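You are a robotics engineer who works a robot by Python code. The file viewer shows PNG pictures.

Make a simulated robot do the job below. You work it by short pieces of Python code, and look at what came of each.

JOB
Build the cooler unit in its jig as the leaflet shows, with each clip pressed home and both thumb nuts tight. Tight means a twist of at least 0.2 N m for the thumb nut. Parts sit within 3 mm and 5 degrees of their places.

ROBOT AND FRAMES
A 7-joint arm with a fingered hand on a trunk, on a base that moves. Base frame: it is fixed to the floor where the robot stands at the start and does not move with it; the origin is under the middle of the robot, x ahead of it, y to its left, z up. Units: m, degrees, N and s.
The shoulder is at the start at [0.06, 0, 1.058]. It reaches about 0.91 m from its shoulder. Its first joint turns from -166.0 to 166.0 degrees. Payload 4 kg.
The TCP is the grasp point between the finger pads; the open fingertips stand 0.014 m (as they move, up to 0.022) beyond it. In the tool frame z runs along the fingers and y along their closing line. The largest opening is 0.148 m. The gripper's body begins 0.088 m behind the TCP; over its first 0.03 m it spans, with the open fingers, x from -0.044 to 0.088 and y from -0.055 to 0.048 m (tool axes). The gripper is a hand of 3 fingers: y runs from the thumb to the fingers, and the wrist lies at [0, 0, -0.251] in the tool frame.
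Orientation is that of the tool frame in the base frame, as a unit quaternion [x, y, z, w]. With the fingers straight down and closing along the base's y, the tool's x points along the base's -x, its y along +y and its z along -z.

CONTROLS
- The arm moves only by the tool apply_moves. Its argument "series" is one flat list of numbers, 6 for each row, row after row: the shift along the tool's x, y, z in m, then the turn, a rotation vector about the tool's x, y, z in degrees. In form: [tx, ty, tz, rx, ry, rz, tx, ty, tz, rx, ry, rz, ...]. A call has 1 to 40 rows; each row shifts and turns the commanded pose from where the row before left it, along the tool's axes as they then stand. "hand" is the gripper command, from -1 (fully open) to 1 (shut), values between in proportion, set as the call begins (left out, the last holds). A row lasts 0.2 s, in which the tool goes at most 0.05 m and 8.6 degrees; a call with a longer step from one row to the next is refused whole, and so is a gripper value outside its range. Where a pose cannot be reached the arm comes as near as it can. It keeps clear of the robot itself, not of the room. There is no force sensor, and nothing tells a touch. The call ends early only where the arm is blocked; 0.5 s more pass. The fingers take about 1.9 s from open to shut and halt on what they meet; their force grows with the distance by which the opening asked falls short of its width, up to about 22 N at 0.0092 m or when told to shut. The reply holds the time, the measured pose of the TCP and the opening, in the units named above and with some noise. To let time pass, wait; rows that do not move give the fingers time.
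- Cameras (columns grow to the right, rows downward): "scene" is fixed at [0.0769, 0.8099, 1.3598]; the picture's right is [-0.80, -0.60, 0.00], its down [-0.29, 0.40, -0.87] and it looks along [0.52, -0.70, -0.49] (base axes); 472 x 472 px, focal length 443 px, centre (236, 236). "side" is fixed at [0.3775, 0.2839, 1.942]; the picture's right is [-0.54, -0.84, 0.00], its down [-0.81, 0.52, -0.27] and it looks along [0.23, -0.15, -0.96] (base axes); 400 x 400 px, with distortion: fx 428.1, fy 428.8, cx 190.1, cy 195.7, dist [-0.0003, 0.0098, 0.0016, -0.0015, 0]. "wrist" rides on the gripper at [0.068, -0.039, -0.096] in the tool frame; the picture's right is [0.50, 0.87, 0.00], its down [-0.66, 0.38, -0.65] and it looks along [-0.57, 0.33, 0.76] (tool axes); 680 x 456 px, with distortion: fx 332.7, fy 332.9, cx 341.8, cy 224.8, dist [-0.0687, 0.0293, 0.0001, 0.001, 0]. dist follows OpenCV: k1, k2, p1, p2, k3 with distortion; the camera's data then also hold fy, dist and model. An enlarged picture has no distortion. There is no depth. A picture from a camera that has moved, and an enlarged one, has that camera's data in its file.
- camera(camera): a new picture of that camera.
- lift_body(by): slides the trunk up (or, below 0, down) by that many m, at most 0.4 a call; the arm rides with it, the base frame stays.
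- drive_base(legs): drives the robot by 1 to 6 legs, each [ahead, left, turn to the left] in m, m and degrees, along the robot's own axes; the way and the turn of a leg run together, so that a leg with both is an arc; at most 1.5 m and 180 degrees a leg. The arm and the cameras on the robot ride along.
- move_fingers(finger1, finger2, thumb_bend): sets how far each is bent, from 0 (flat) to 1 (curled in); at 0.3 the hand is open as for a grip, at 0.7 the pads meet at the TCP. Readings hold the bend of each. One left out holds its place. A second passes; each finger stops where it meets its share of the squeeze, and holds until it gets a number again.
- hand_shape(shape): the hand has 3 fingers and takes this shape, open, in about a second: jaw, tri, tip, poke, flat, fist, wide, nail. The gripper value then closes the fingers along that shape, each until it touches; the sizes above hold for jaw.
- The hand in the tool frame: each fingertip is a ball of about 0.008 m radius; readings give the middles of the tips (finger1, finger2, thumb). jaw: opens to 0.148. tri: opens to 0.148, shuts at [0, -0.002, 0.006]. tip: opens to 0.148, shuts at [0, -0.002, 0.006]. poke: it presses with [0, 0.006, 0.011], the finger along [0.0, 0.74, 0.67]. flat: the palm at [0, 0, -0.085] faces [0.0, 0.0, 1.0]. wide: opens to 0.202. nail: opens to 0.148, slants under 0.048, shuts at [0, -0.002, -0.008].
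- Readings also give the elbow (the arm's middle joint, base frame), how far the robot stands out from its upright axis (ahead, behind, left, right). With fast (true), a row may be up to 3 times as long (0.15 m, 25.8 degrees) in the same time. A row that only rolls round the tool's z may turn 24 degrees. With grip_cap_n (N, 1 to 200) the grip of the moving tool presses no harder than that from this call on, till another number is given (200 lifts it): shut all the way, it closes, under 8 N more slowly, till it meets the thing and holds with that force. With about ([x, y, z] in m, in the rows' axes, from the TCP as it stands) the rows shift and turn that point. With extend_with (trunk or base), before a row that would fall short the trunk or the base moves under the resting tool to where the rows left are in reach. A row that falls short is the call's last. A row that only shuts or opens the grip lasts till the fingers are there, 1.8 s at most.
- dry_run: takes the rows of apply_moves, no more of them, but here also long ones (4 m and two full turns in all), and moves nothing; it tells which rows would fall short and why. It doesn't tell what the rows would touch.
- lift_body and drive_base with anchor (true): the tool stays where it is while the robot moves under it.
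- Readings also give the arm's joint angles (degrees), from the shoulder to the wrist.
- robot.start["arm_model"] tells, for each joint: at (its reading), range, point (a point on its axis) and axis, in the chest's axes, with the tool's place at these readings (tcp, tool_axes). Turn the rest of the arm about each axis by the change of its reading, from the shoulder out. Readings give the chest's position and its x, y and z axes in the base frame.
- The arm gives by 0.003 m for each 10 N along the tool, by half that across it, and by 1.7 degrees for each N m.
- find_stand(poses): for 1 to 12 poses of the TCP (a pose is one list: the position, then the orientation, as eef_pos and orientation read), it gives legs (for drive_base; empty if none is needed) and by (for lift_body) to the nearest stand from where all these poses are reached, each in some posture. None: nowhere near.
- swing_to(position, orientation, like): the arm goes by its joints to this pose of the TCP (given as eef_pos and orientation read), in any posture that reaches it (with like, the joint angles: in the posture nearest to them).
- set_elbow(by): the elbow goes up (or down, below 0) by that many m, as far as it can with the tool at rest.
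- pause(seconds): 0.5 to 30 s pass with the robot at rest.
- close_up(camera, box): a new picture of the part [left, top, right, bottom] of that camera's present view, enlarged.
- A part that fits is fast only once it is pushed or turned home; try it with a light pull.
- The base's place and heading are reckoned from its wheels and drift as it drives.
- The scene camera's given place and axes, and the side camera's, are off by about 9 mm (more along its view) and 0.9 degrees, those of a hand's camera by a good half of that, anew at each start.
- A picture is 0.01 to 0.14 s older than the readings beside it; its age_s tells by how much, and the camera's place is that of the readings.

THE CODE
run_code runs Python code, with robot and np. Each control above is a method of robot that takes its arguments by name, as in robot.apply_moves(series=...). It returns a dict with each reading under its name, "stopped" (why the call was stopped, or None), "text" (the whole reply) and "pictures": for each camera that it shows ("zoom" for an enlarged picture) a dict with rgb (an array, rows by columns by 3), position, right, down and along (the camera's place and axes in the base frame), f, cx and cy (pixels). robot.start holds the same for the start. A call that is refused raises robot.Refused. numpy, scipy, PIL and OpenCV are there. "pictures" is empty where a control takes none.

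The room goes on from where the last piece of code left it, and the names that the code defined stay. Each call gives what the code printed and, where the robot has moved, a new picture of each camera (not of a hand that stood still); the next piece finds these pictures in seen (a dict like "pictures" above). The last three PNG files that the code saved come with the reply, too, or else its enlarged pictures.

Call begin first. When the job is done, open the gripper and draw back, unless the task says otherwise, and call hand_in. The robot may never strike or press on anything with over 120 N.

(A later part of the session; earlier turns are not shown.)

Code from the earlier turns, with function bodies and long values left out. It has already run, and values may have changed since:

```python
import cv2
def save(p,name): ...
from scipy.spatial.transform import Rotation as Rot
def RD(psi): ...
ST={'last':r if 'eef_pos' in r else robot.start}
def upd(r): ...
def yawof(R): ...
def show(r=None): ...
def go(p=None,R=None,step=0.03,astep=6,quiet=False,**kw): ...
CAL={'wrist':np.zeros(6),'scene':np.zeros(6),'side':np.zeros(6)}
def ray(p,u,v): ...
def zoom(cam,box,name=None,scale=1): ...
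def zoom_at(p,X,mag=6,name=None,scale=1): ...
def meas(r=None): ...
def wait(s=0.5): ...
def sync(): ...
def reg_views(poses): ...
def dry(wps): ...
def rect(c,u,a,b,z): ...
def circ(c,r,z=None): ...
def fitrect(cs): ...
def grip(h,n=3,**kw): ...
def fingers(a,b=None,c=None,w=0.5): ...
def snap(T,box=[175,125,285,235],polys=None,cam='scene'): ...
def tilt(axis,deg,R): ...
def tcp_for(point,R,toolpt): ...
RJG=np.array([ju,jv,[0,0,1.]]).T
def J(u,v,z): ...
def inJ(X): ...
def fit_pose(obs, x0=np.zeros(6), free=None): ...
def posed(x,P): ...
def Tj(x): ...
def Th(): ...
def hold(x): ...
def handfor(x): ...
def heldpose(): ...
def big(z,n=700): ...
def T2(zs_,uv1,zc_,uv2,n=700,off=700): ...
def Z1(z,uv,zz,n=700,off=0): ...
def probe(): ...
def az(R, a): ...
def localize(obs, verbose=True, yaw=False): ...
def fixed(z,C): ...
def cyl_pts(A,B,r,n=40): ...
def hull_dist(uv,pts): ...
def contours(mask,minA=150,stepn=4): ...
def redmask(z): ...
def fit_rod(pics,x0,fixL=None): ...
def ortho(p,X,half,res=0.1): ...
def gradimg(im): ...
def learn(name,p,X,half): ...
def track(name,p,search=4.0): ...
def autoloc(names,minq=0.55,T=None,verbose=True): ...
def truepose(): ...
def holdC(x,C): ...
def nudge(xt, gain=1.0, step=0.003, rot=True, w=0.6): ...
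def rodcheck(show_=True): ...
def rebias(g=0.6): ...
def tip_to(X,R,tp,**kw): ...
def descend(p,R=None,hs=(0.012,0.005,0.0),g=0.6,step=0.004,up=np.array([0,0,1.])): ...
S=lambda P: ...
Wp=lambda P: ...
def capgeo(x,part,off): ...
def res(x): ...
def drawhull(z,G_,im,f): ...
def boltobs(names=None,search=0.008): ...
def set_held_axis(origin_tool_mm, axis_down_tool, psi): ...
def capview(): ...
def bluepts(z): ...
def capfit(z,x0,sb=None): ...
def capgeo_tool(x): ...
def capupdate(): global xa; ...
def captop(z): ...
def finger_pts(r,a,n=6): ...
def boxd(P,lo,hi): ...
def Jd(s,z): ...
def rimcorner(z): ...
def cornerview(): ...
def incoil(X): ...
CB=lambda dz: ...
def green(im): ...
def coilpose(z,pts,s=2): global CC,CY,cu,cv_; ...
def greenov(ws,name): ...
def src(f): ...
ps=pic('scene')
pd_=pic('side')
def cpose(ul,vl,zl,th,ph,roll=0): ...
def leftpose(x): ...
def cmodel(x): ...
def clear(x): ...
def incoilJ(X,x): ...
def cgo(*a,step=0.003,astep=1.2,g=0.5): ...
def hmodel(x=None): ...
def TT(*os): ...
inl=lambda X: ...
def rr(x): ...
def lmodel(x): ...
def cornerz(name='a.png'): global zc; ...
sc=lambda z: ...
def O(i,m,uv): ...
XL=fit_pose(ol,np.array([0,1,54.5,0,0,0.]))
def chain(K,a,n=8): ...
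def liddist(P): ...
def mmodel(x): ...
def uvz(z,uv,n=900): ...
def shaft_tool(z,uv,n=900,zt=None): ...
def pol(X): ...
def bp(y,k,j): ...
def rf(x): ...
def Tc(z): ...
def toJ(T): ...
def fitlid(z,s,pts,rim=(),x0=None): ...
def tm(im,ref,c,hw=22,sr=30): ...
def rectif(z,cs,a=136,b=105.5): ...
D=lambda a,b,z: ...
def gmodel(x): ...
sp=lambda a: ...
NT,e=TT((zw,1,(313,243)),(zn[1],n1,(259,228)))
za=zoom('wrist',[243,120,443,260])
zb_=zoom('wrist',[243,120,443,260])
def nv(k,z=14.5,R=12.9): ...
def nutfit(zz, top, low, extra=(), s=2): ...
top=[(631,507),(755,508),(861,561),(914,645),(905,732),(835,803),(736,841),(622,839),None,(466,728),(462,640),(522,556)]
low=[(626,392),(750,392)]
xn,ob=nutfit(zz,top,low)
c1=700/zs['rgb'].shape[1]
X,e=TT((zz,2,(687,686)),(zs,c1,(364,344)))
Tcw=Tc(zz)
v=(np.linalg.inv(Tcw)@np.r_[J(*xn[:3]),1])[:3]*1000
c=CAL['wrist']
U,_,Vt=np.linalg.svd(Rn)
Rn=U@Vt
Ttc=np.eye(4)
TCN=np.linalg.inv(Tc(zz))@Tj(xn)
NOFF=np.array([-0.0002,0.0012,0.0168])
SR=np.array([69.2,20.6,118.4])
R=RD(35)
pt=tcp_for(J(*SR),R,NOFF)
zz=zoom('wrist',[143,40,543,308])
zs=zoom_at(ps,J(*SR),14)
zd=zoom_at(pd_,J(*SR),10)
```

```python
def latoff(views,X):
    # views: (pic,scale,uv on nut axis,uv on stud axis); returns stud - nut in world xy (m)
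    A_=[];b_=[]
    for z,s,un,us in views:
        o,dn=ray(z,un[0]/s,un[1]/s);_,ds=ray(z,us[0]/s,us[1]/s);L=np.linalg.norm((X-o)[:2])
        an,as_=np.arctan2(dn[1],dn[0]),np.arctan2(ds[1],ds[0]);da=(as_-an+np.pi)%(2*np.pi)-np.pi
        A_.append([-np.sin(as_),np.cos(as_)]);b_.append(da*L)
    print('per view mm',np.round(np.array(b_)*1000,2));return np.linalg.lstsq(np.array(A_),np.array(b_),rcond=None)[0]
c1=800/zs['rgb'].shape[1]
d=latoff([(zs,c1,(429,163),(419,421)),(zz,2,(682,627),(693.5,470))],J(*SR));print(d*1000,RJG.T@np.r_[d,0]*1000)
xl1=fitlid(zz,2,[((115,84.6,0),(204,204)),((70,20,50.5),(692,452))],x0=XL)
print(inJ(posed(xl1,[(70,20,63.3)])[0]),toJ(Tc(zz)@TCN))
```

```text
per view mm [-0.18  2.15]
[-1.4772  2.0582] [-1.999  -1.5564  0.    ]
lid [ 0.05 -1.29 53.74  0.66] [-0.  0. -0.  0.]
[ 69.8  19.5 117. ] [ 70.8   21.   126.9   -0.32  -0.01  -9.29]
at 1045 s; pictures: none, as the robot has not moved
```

```python
go(ST['p']+RJG@np.array([-0.0018,-0.0015,-0.005]),step=0.002,quiet=True);wait(0.8)
def nutview(S):
    global zz,zs
    zz=zoom('wrist',[263,120,423,250]);zs=zoom_at(ps,J(*S)+[0,0,0.004],18)
    save(np.hstack([big(zs,800),cv2.resize(zz['rgb'],None,fx=800/455,fy=800/455,interpolation=cv2.INTER_CUBIC)]),'a.png');print(toJ(Tc(zz)@TCN))
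nutview(SR)
```

```text
[ 69.    21.7  121.8   -0.2   -0.08  -9.25]
at 1047 s; pictures: scene, wrist, side, a.png
```

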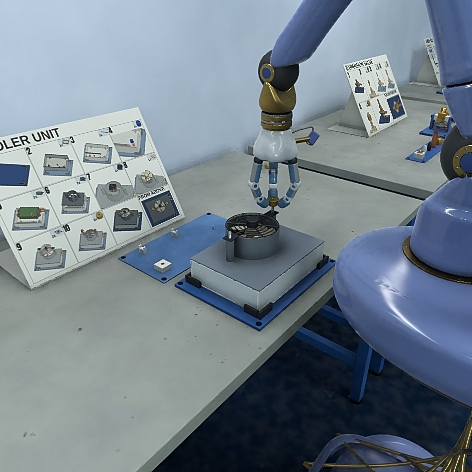

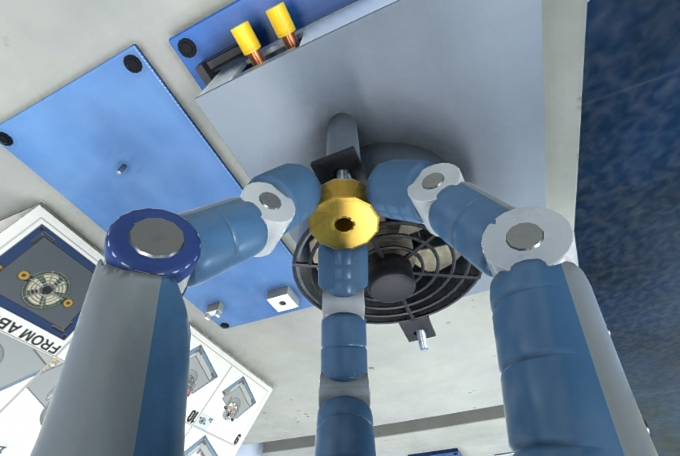

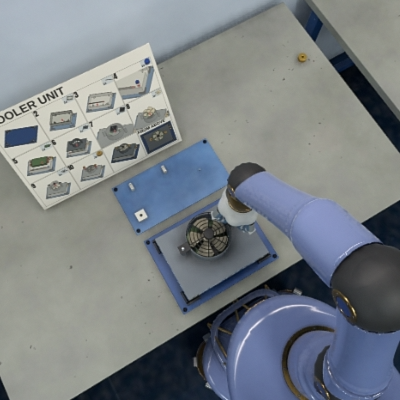

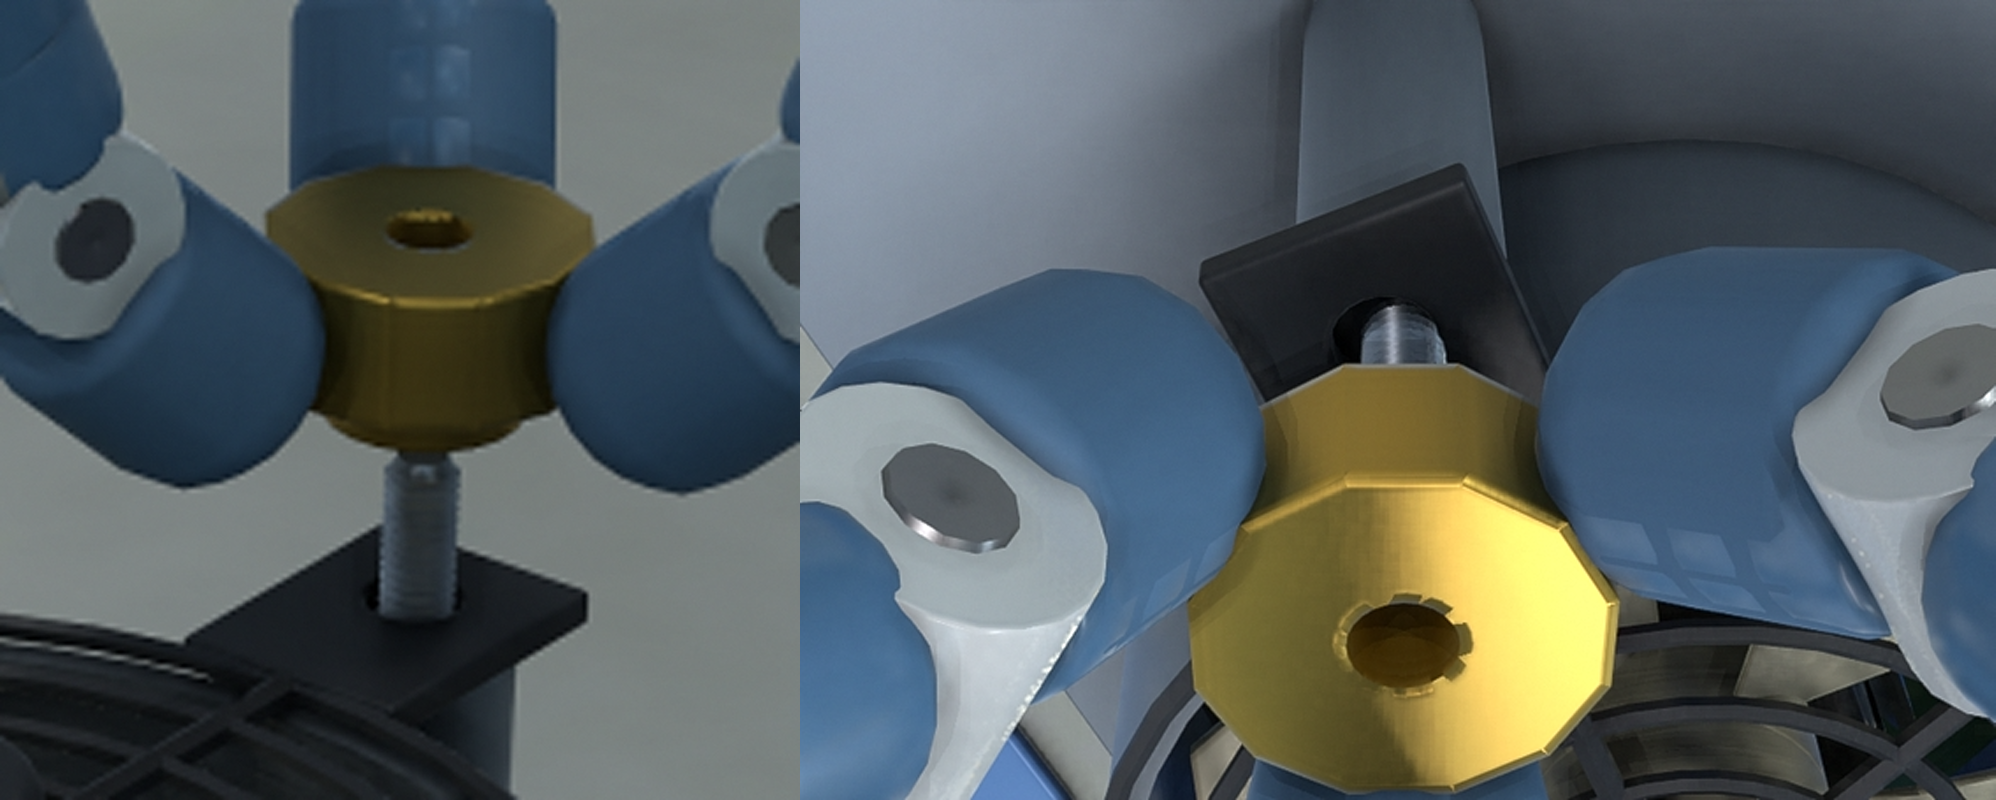

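```python
c1=800/zs['rgb'].shape[1]
d=latoff([(zs,c1,(429,229),(422,470)),(zz,800/455,(603,643),(603,350))],J(*SR));print(d*1000)
p0=ST['p']+np.r_[d*0.7,0];T=[]
for dz in (-0.003,-0.005,-0.007,-0.009,-0.011):
    r=go(p0+[0,0,dz],step=0.001,quiet=True);wait(0.6);lag=(meas()[0][2]-ST['p'][2])*1000
    zz=zoom('wrist',[263,120,423,250]);print(dz,round(lag,1),toJ(Tc(zz)@TCN)[:3],(np.array(ST['last']['fingertips'])*1000).round(1).tolist())
    T.append(np.vstack([big(zoom_at(ps,J(*SR)+[0,0,0.004],18),400),cv2.resize(zz['rgb'],(400,268))]))
    if lag>1.8: break
save(np.hstack(T),'a.png')
```

```text
per view mm [-0.32  0.55]
[-0.509   0.2092]
-0.003 -1.9 [ 69.8  18.6 118. ] [[16.7, 8.7, 5.8], [-15.6, 9.4, 6.5], [0.2, -17.3, 6.0]]
-0.005 -1.5 [ 69.4  19.6 115.4] [[16.7, 8.7, 5.8], [-15.6, 9.4, 6.5], [0.2, -17.3, 6.0]]
-0.007 -1.5 [ 70.   19.2 114.8] [[16.7, 8.7, 5.8], [-17.0, 10.2, 4.9], [0.1, -17.3, 6.2]]
-0.009 0.0 [ 70.7  19.2 114.9] [[16.7, 8.7, 5.8], [-16.7, 8.6, 7.0], [0.1, -17.3, 6.2]]
-0.011 -1.7 [ 70.8  20.1 109.8] [[16.2, 9.1, 6.0], [-15.9, 10.0, 6.5], [0.1, -17.3, 6.2]]
at 1054 s; pictures: scene, wrist, side, a.png
```

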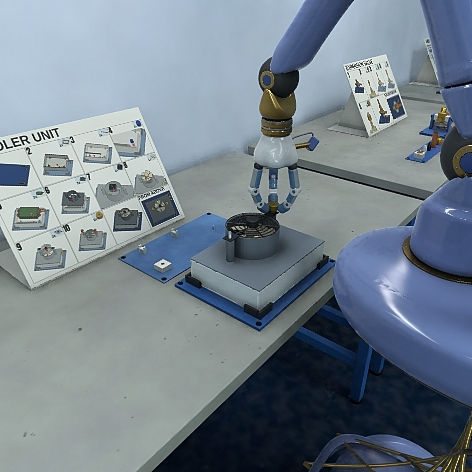

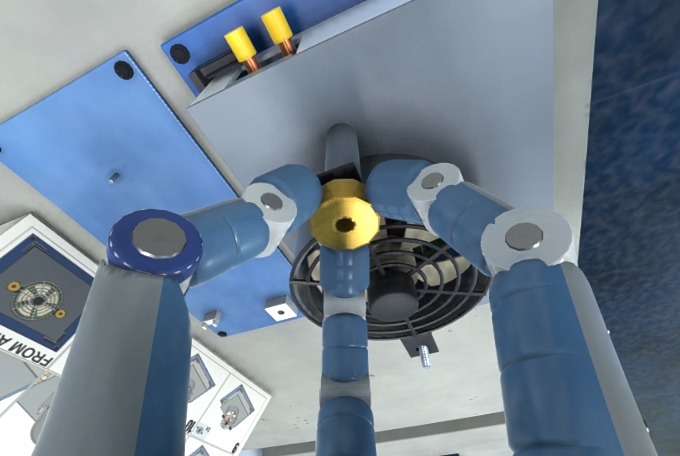

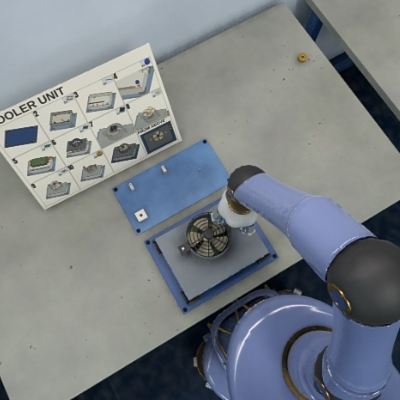

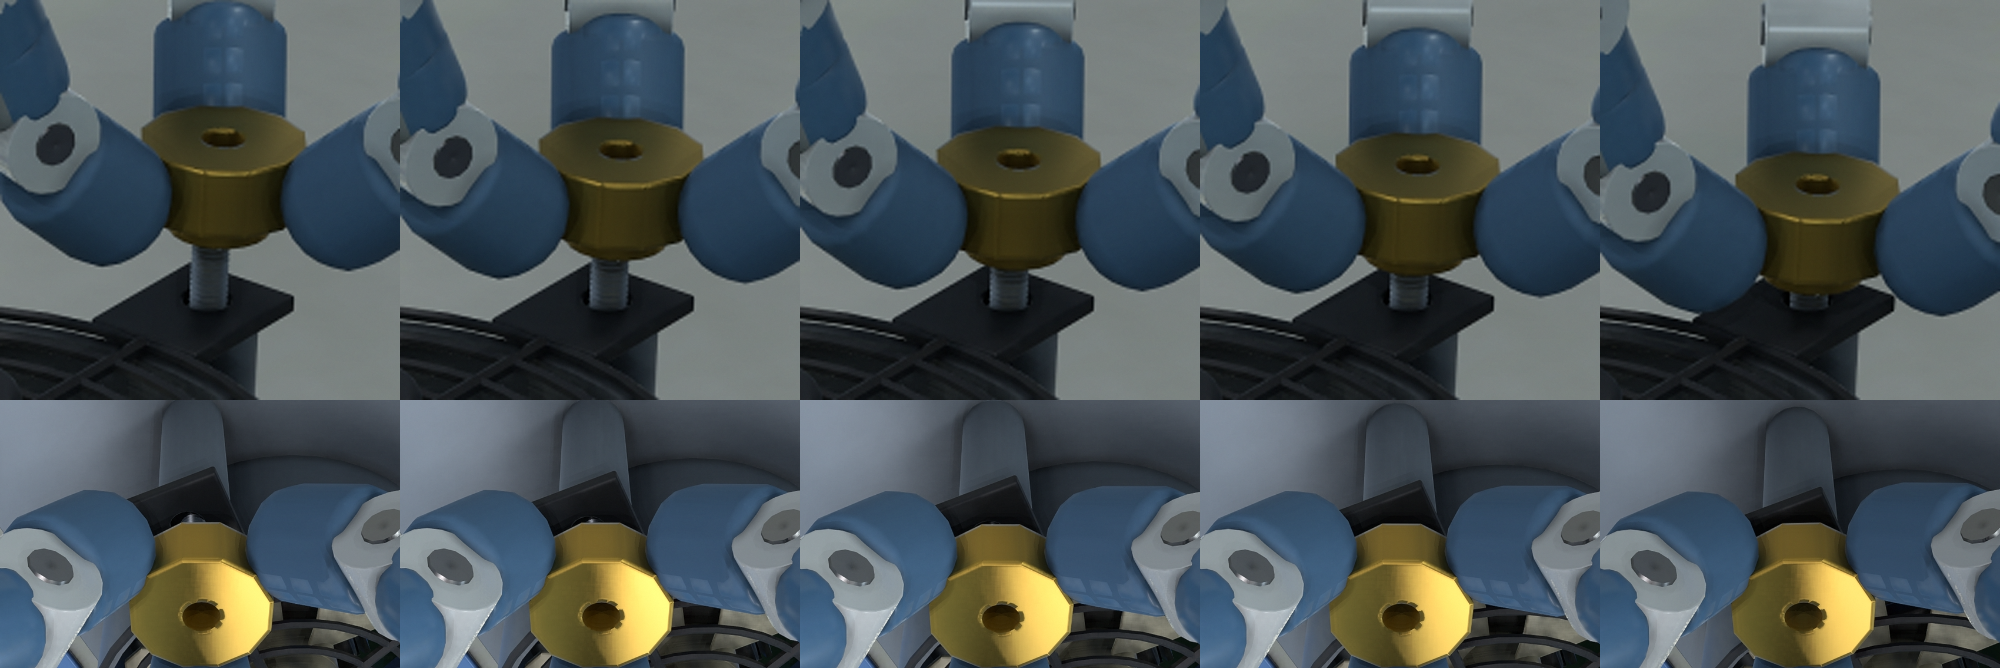

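```python
print(ST.keys())
print(ST['p'], ST['psi'])
r=robot.pause(seconds=0.5)
print(r['text'])
```

```text
dict_keys(['last', 'p', 'R', 'psi', 'held', 'C'])
[0.5229 0.0717 0.9555] 35
t: 1054.8
eef_pos: [0.5225, 0.0701, 0.9538]
orientation: [-0.301, 0.954, 0.001, -0.002]
grip_width: 0.0203
shape: jaw
bend: [0.64, 0.64, 0.65]
fingertips: [[0.0162, 0.0091, 0.006], [-0.0159, 0.01, 0.0065], [0.0001, -0.0173, 0.0062]]
joint angles: [6.7, 19.7, 1.7, 125.1, -1.0, 35.5, -128.9]
elbow: [0.3077, 0.0843, 1.4476]
trunk travel left (down, up): [-0.578, 0.012]
robot x, y, heading: [0.1013, 0.0965, 0.1]
stands out: [0.472, 0.348, 0.328, 0.307]
chest position: [0.1019, 0.0985, 1.1424]
chest axes: [[1.0, 0.0077, -0.0001], [-0.0077, 1.0, -0.0001], [0.0001, 0.0001, 1.0]]
at 1055 s; pictures: scene, wrist, side
```

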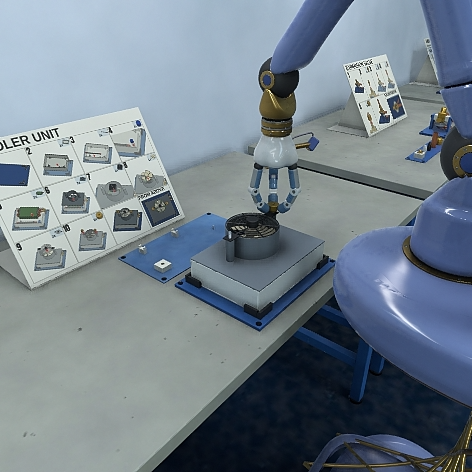

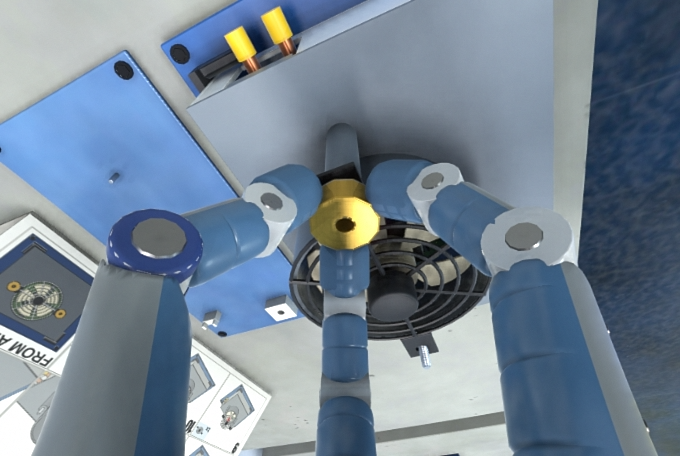

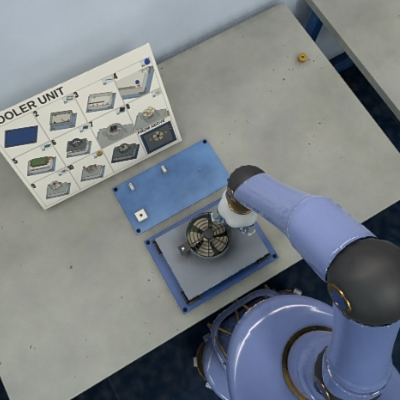

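```python
print(SR, NOFF)
def st():
    pm,Rm=meas(); print('t',ST['last']['t'] if 't' in ST['last'] else '', 'lag',((pm-ST['p'])*1000).round(1),'yaw',round(yawof(Rm),1),'cmd',ST['psi'],'w',ST['last']['grip_width'],'nutbot',inJ(pm+Rm@np.array(NOFF)*(1e-3 if abs(NOFF[2])>1 else 1)).round(1),'q7',ST['last'].get('joint angles',ST['last'].get('joint_angles',[0]*7))[-1])
print(ST['last'].keys())
wait(0.5);st()
nutview(SR)
```

```text
[ 69.2  20.6 118.4] [-0.0002  0.0012  0.0168]
dict_keys(['stopped', 'text', 't', 'eef_pos', 'orientation', 'grip_width', 'shape', 'bend', 'fingertips', 'joint angles', 'elbow', 'trunk travel left (down, up)', 'robot x, y, heading', 'stands out', 'chest position', 'chest axes', 'pictures'])
t 1055.3 lag [ 0.5 -2.1 -1.7] yaw 35.0 cmd 35 w 0.0204 nutbot [ 69.4  19.3 108.7] q7 -128.9
[ 70.9   19.9  109.8   -0.28  -0.03  -9.4 ]
at 1055 s; pictures: scene, wrist, side, a.png
```

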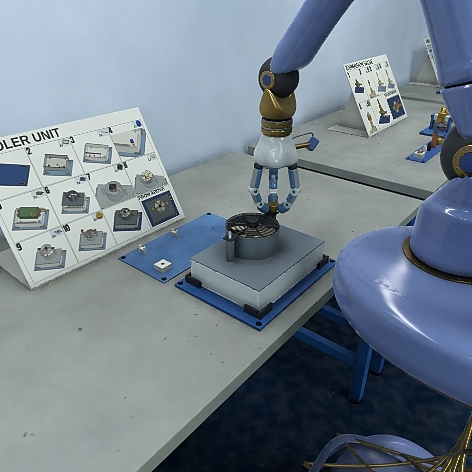

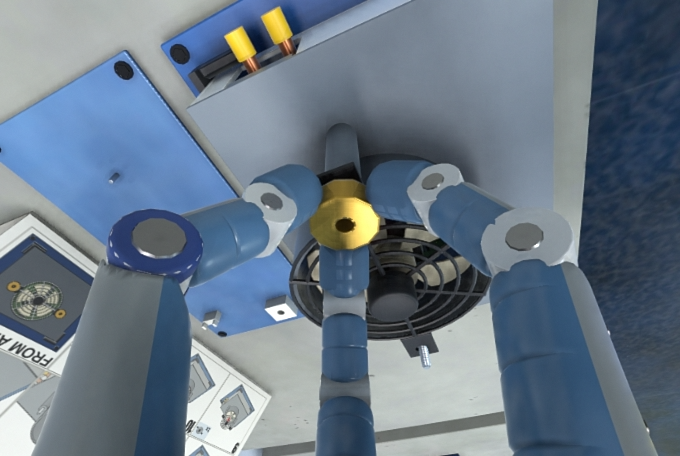

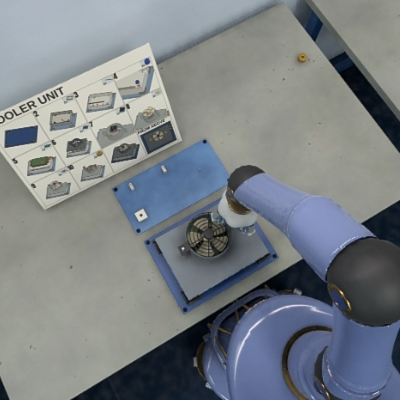

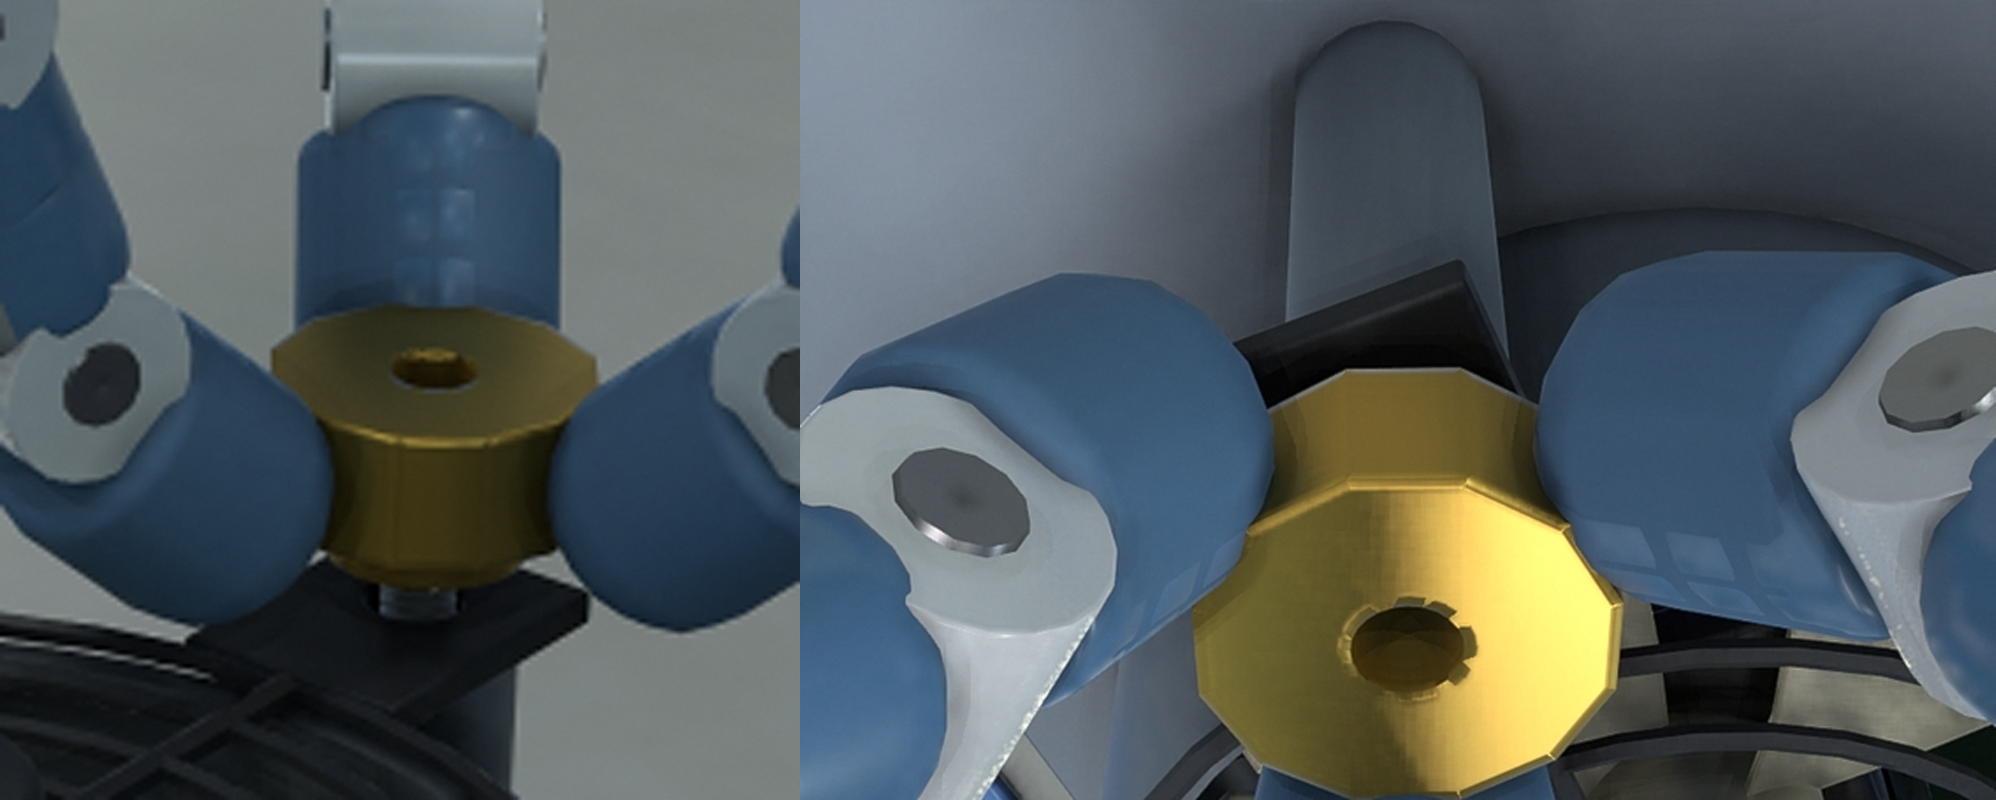

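```python
def avg(n=4):
    P=[];Y=[]
    for i in range(n):
        r=upd(robot.apply_moves(series=[0.0]*6)) if False else wait(0.5)
        pm,Rm=meas();P.append(pm);Y.append(Rm)
    Rm=Rot.from_matrix(np.array(Y)).mean().as_matrix();pm=np.mean(P,0)
    e=np.degrees(Rot.from_matrix(Rm@ST['R'].T).as_rotvec())
    print('t',ST['last']['t'],'lag',((pm-ST['p'])*1000).round(1),'rot',e.round(1),'cmd',ST['psi'],'w',ST['last']['grip_width'],'nutbot',inJ(pm+Rm@NOFF).round(1),'q7',ST['last']['joint angles'][-1])
    return pm,Rm
pm,_=avg()
for k in range(3):
    go(ST['p']+[0,0,-0.001],quiet=True);pm,_=avg(3)
    if (pm-ST['p'])[2]>0.0:break
nutview(SR)
```

```text
t 1057.3 lag [ 0.5 -2.2 -1.7] rot [0.  0.3 0. ] cmd 35 w 0.0203 nutbot [ 69.4  19.3 108.7] q7 -128.9
t 1059.5 lag [ 0.8 -3.2 -1.6] rot [0.  0.3 0. ] cmd 35 w 0.0204 nutbot [ 70.5  19.6 107.8] q7 -128.8
t 1061.2 lag [ 0.9 -3.3 -0.6] rot [0.  0.3 0. ] cmd 35 w 0.0205 nutbot [ 70.5  19.7 107.8] q7 -128.8
t 1063.4 lag [ 0.5 -1.3 -0.9] rot [0.  0.3 0. ] cmd 35 w 0.0207 nutbot [ 68.6  19.3 106.5] q7 -128.8
[ 69.5   19.5  108.2   -0.19   0.01  -9.4 ]
at 1063 s; pictures: scene, wrist, side, a.png
```

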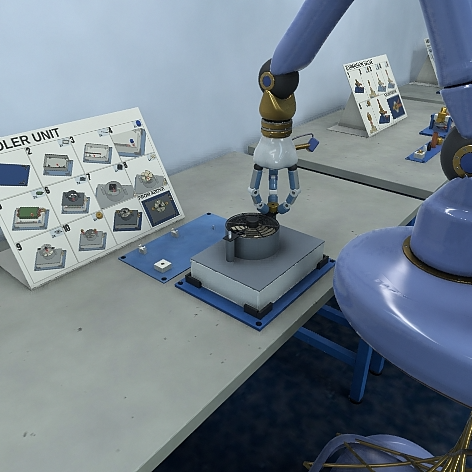

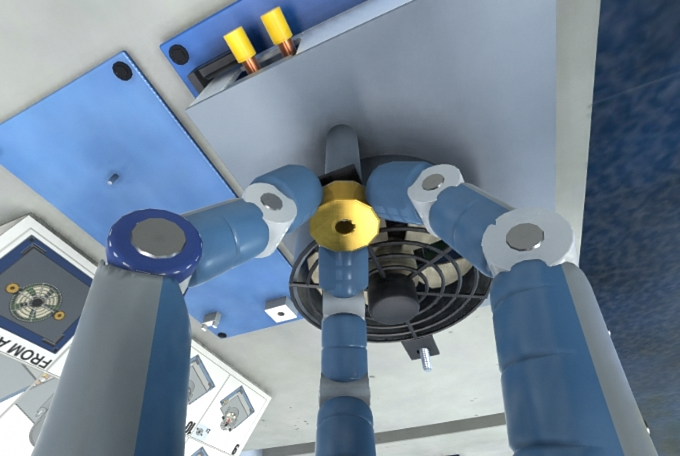

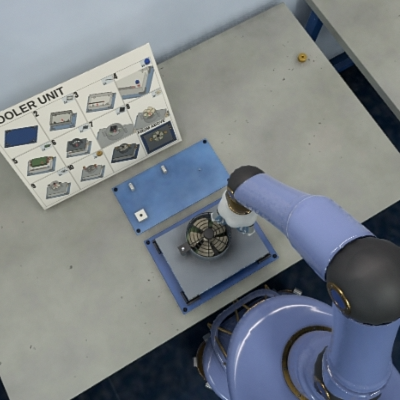

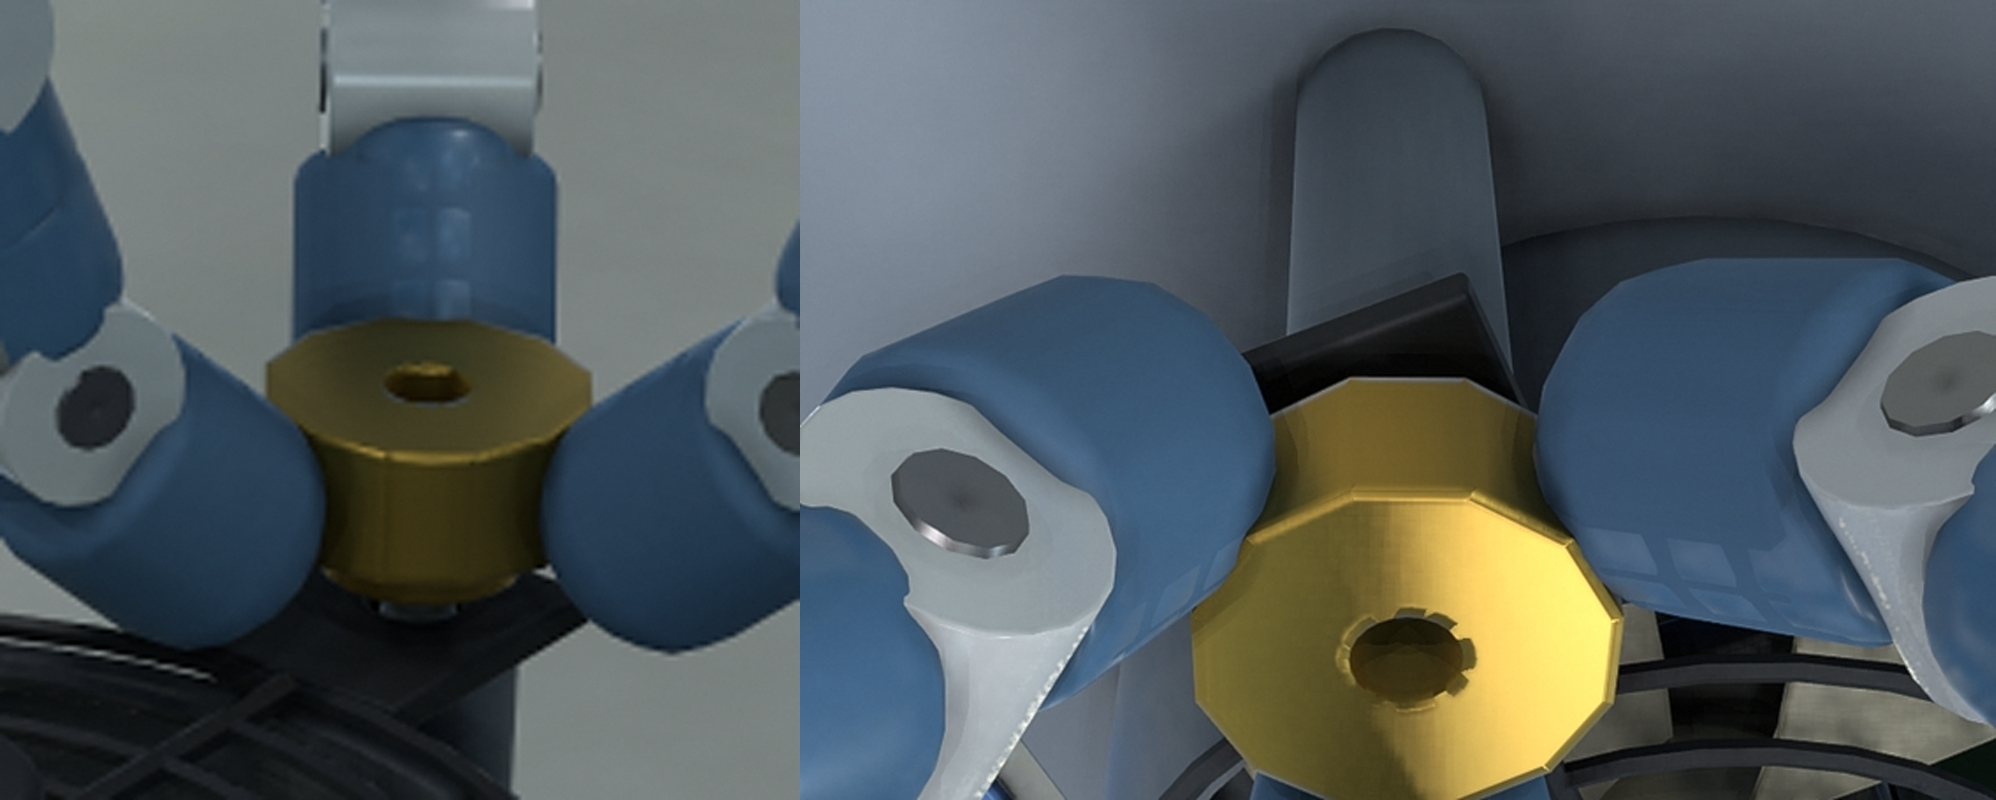

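```python
def screw(dpsi,dz=0.0,off=None,astep=12,**kw):
    # roll about the nut axis; dpsi<0 = clockwise from above
    off=NOFF if off is None else off
    n=int(np.ceil(abs(dpsi)/astep));p=ST['p'].copy();R=ST['R'].copy();c=p+R@off;rows=[]
    for i in range(1,n+1):
        R1=Rot.from_euler('z',dpsi*i/n,degrees=True).as_matrix()@ST['R'];p1=c+[0,0,dz*i/n]-R1@off
        rows+=list(R.T@(p1-p))+list(np.degrees(Rot.from_matrix(R.T@R1).as_rotvec()));p,R=p1,R1
    # pure roll rows with an about point
    rows=[0,0,-dz/n,0,0,-dpsi/n]*n
    r=upd(robot.apply_moves(series=[float(x) for x in rows],about=[float(off[0]),float(off[1]),0.0],**kw))
    if r['stopped']:
        print(r['text']);y=yawof(meas()[1]);ST['psi']+= (y-ST['psi']+180)%360-180;sync();return r
    ST['p'],ST['R']=p,R;ST['psi']+=dpsi
    return r
screw(-90,astep=8);avg(2);nutview(SR)
```

```text
t 1067.2 lag [ 1.  -1.   0.1] rot [0.2 0.  0.1] cmd -55 w 0.0201 nutbot [ 68.2  19.7 107.5] q7 -50.3
[ 69.9   19.8  108.2   -0.08   0.09 -99.26]
at 1067 s; pictures: scene, wrist, side, a.png
```

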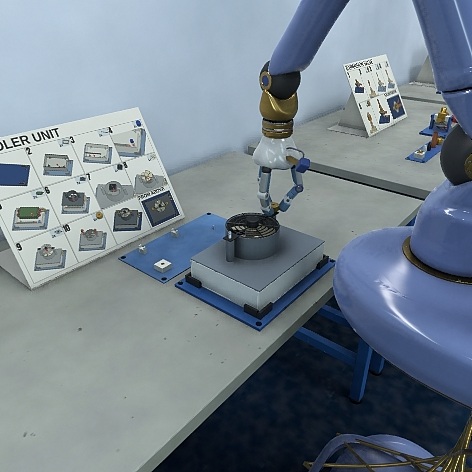

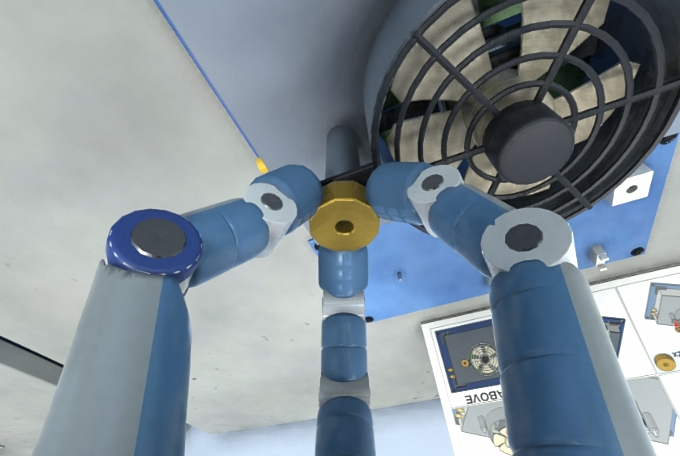

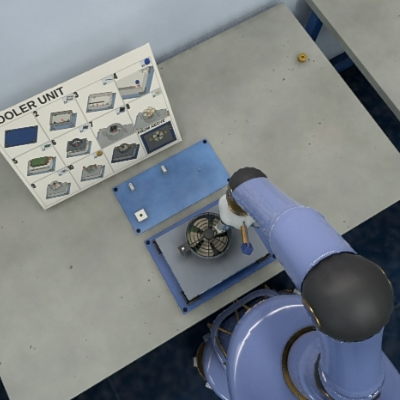

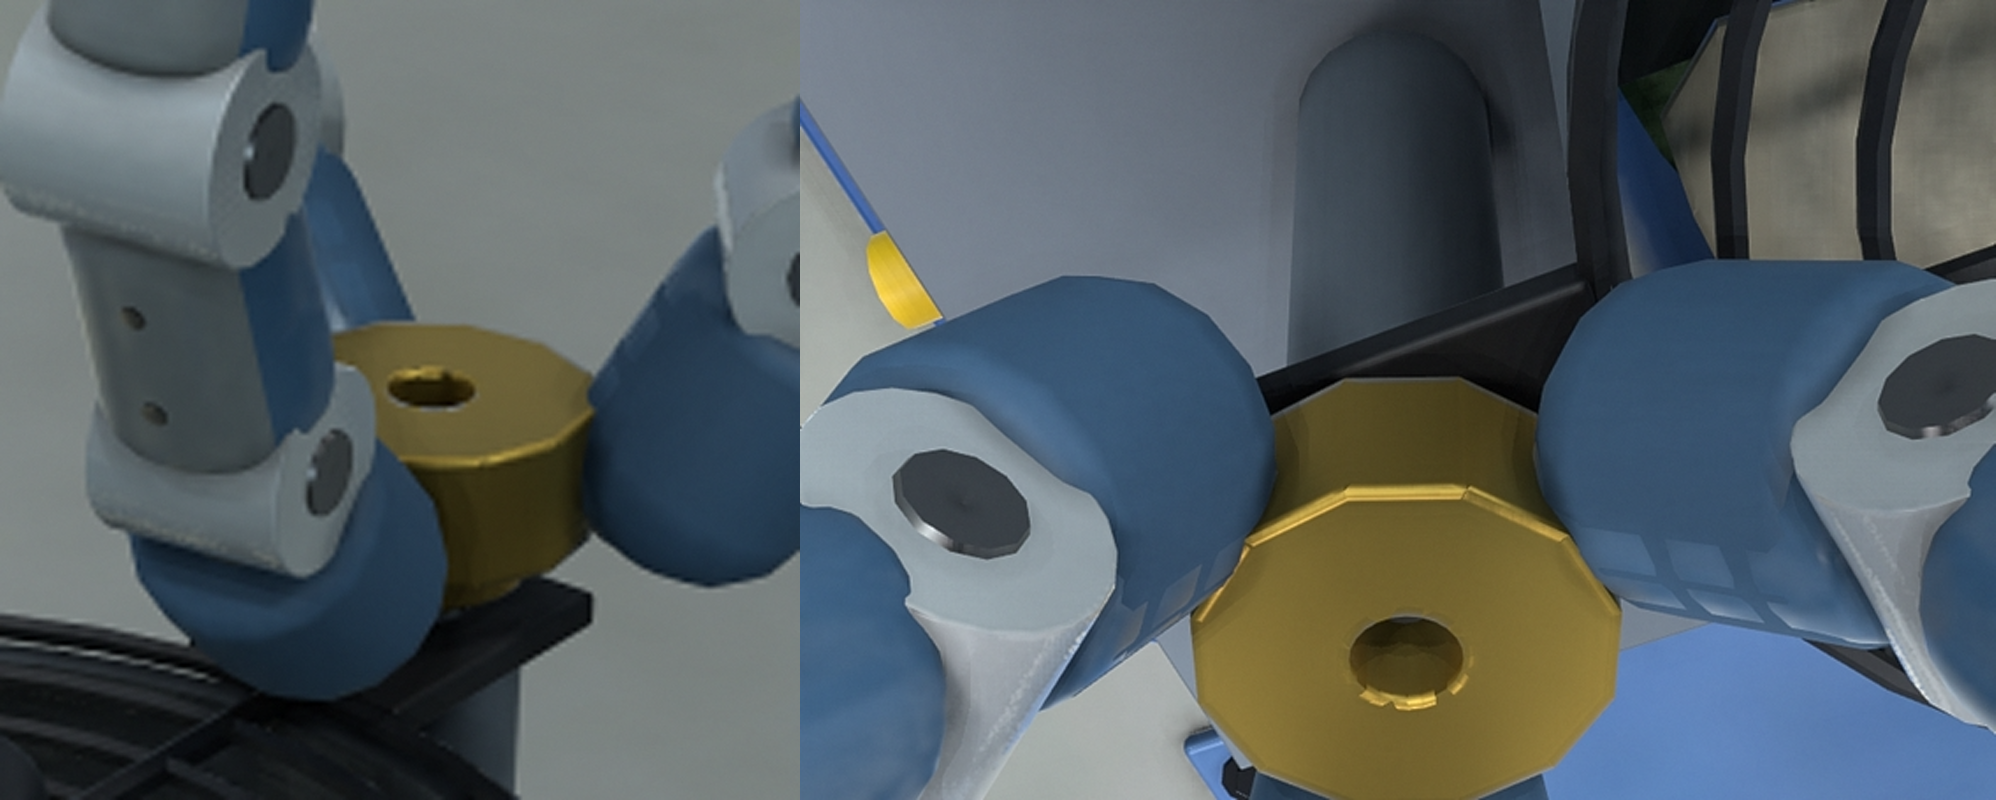

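```python
screw(-90,dz=-0.0002,astep=8);avg(1)
screw(-90,dz=-0.0002,astep=8);avg(2);nutview(SR)
```

```text
t 1070.5 lag [ 0.9 -1.7 -1.9] rot [-0.1 -0.  -0.2] cmd -145 w 0.0201 nutbot [ 69.   19.7 105.3] q7 26.9
t 1074.3 lag [-1.  -0.7 -0.5] rot [-0.1  0.1  0.3] cmd -235 w 0.0214 nutbot [ 68.   17.7 106.5] q7 100.6
[ 70.8   19.   107.3    0.12  -0.02  80.84]
at 1074 s; pictures: scene, wrist, side, a.png
```

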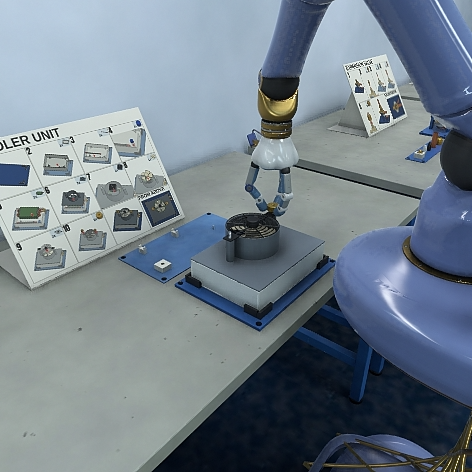

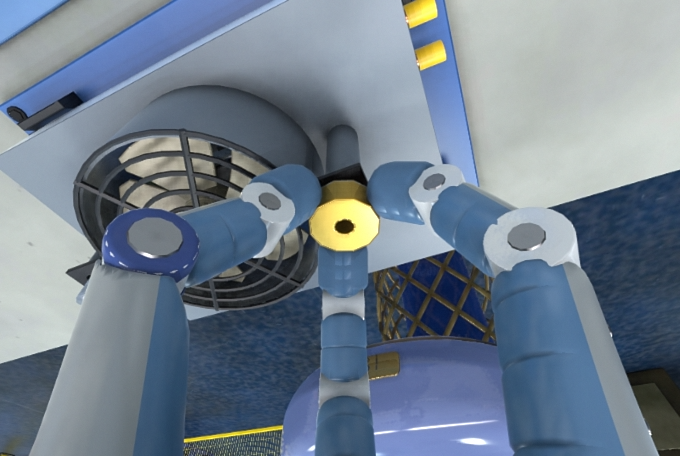

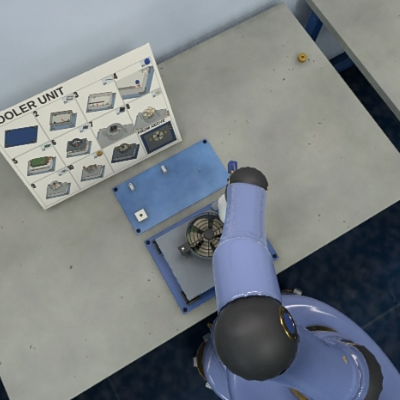

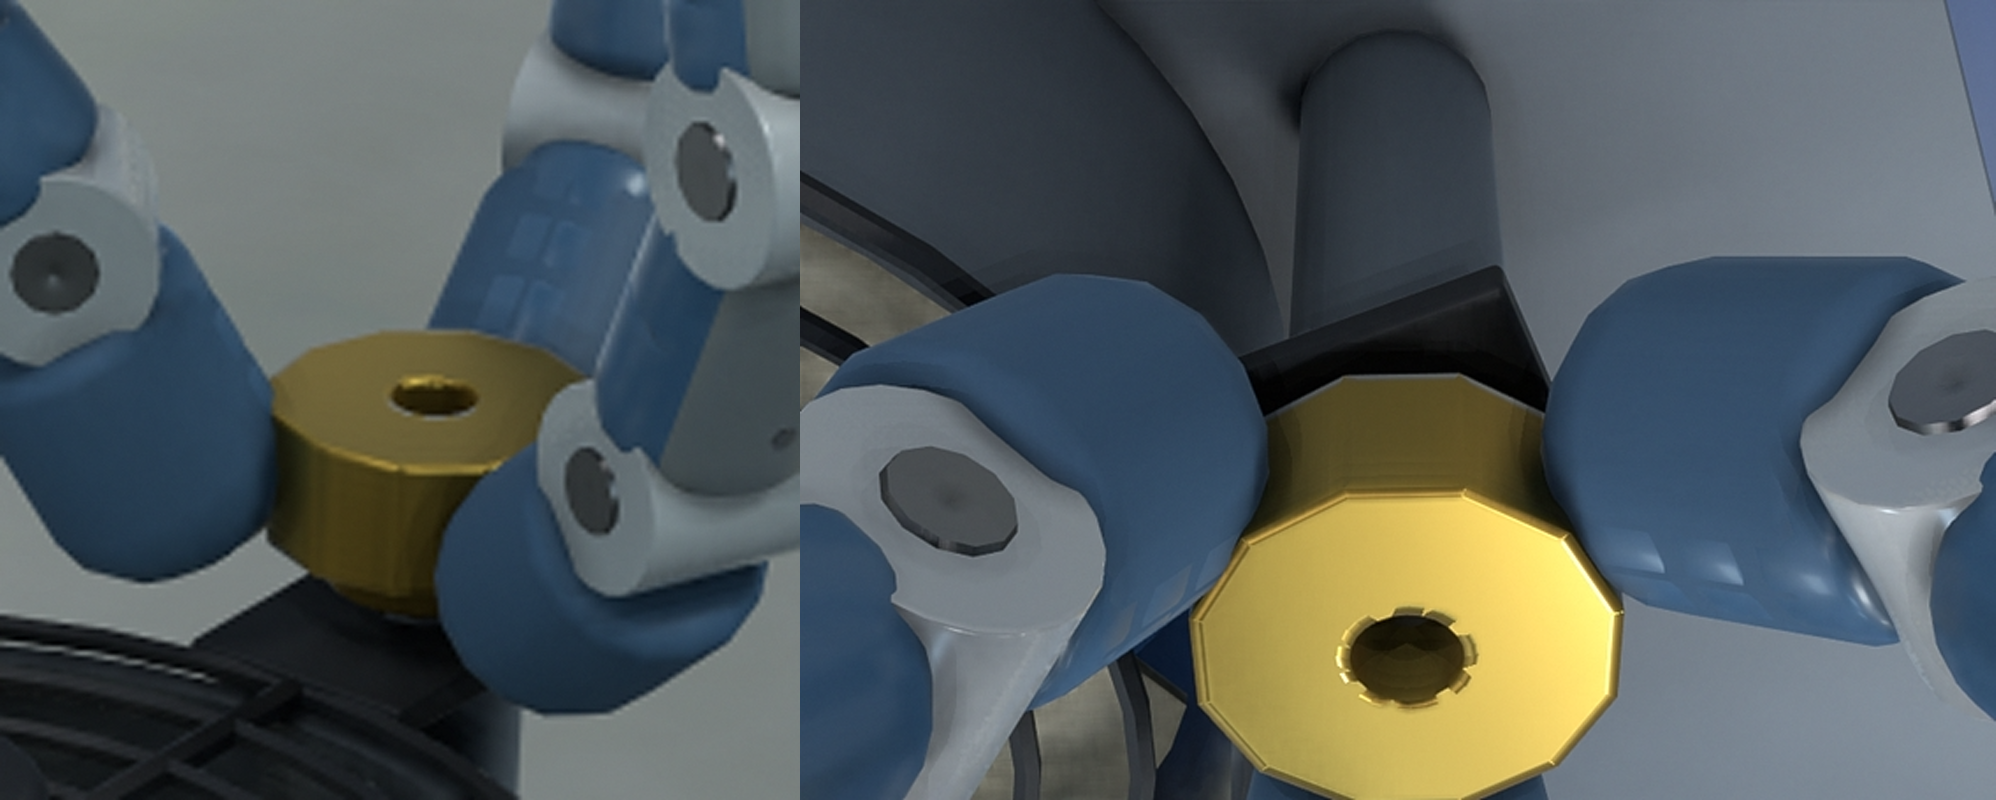

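```python
grip(0.5)
screw(135,astep=12);screw(135,astep=12);avg(2);nutview(SR)
```

```text
w 0.036 tips [[23.1, 13.1, 6.0], [-22.3, 13.6, 5.8], [0.4, -25.4, 6.0]]
t 1083.1 lag [ 1.2 -1.8 -1.2] rot [-0.3  0.1 -0.2] cmd 35 w 0.036 nutbot [ 69.1  20.  105.8] q7 -127.7
[ 68.4   20.1  106.2    0.03  -0.33  -9.64]
at 1083 s; pictures: scene, wrist, side, a.png
```

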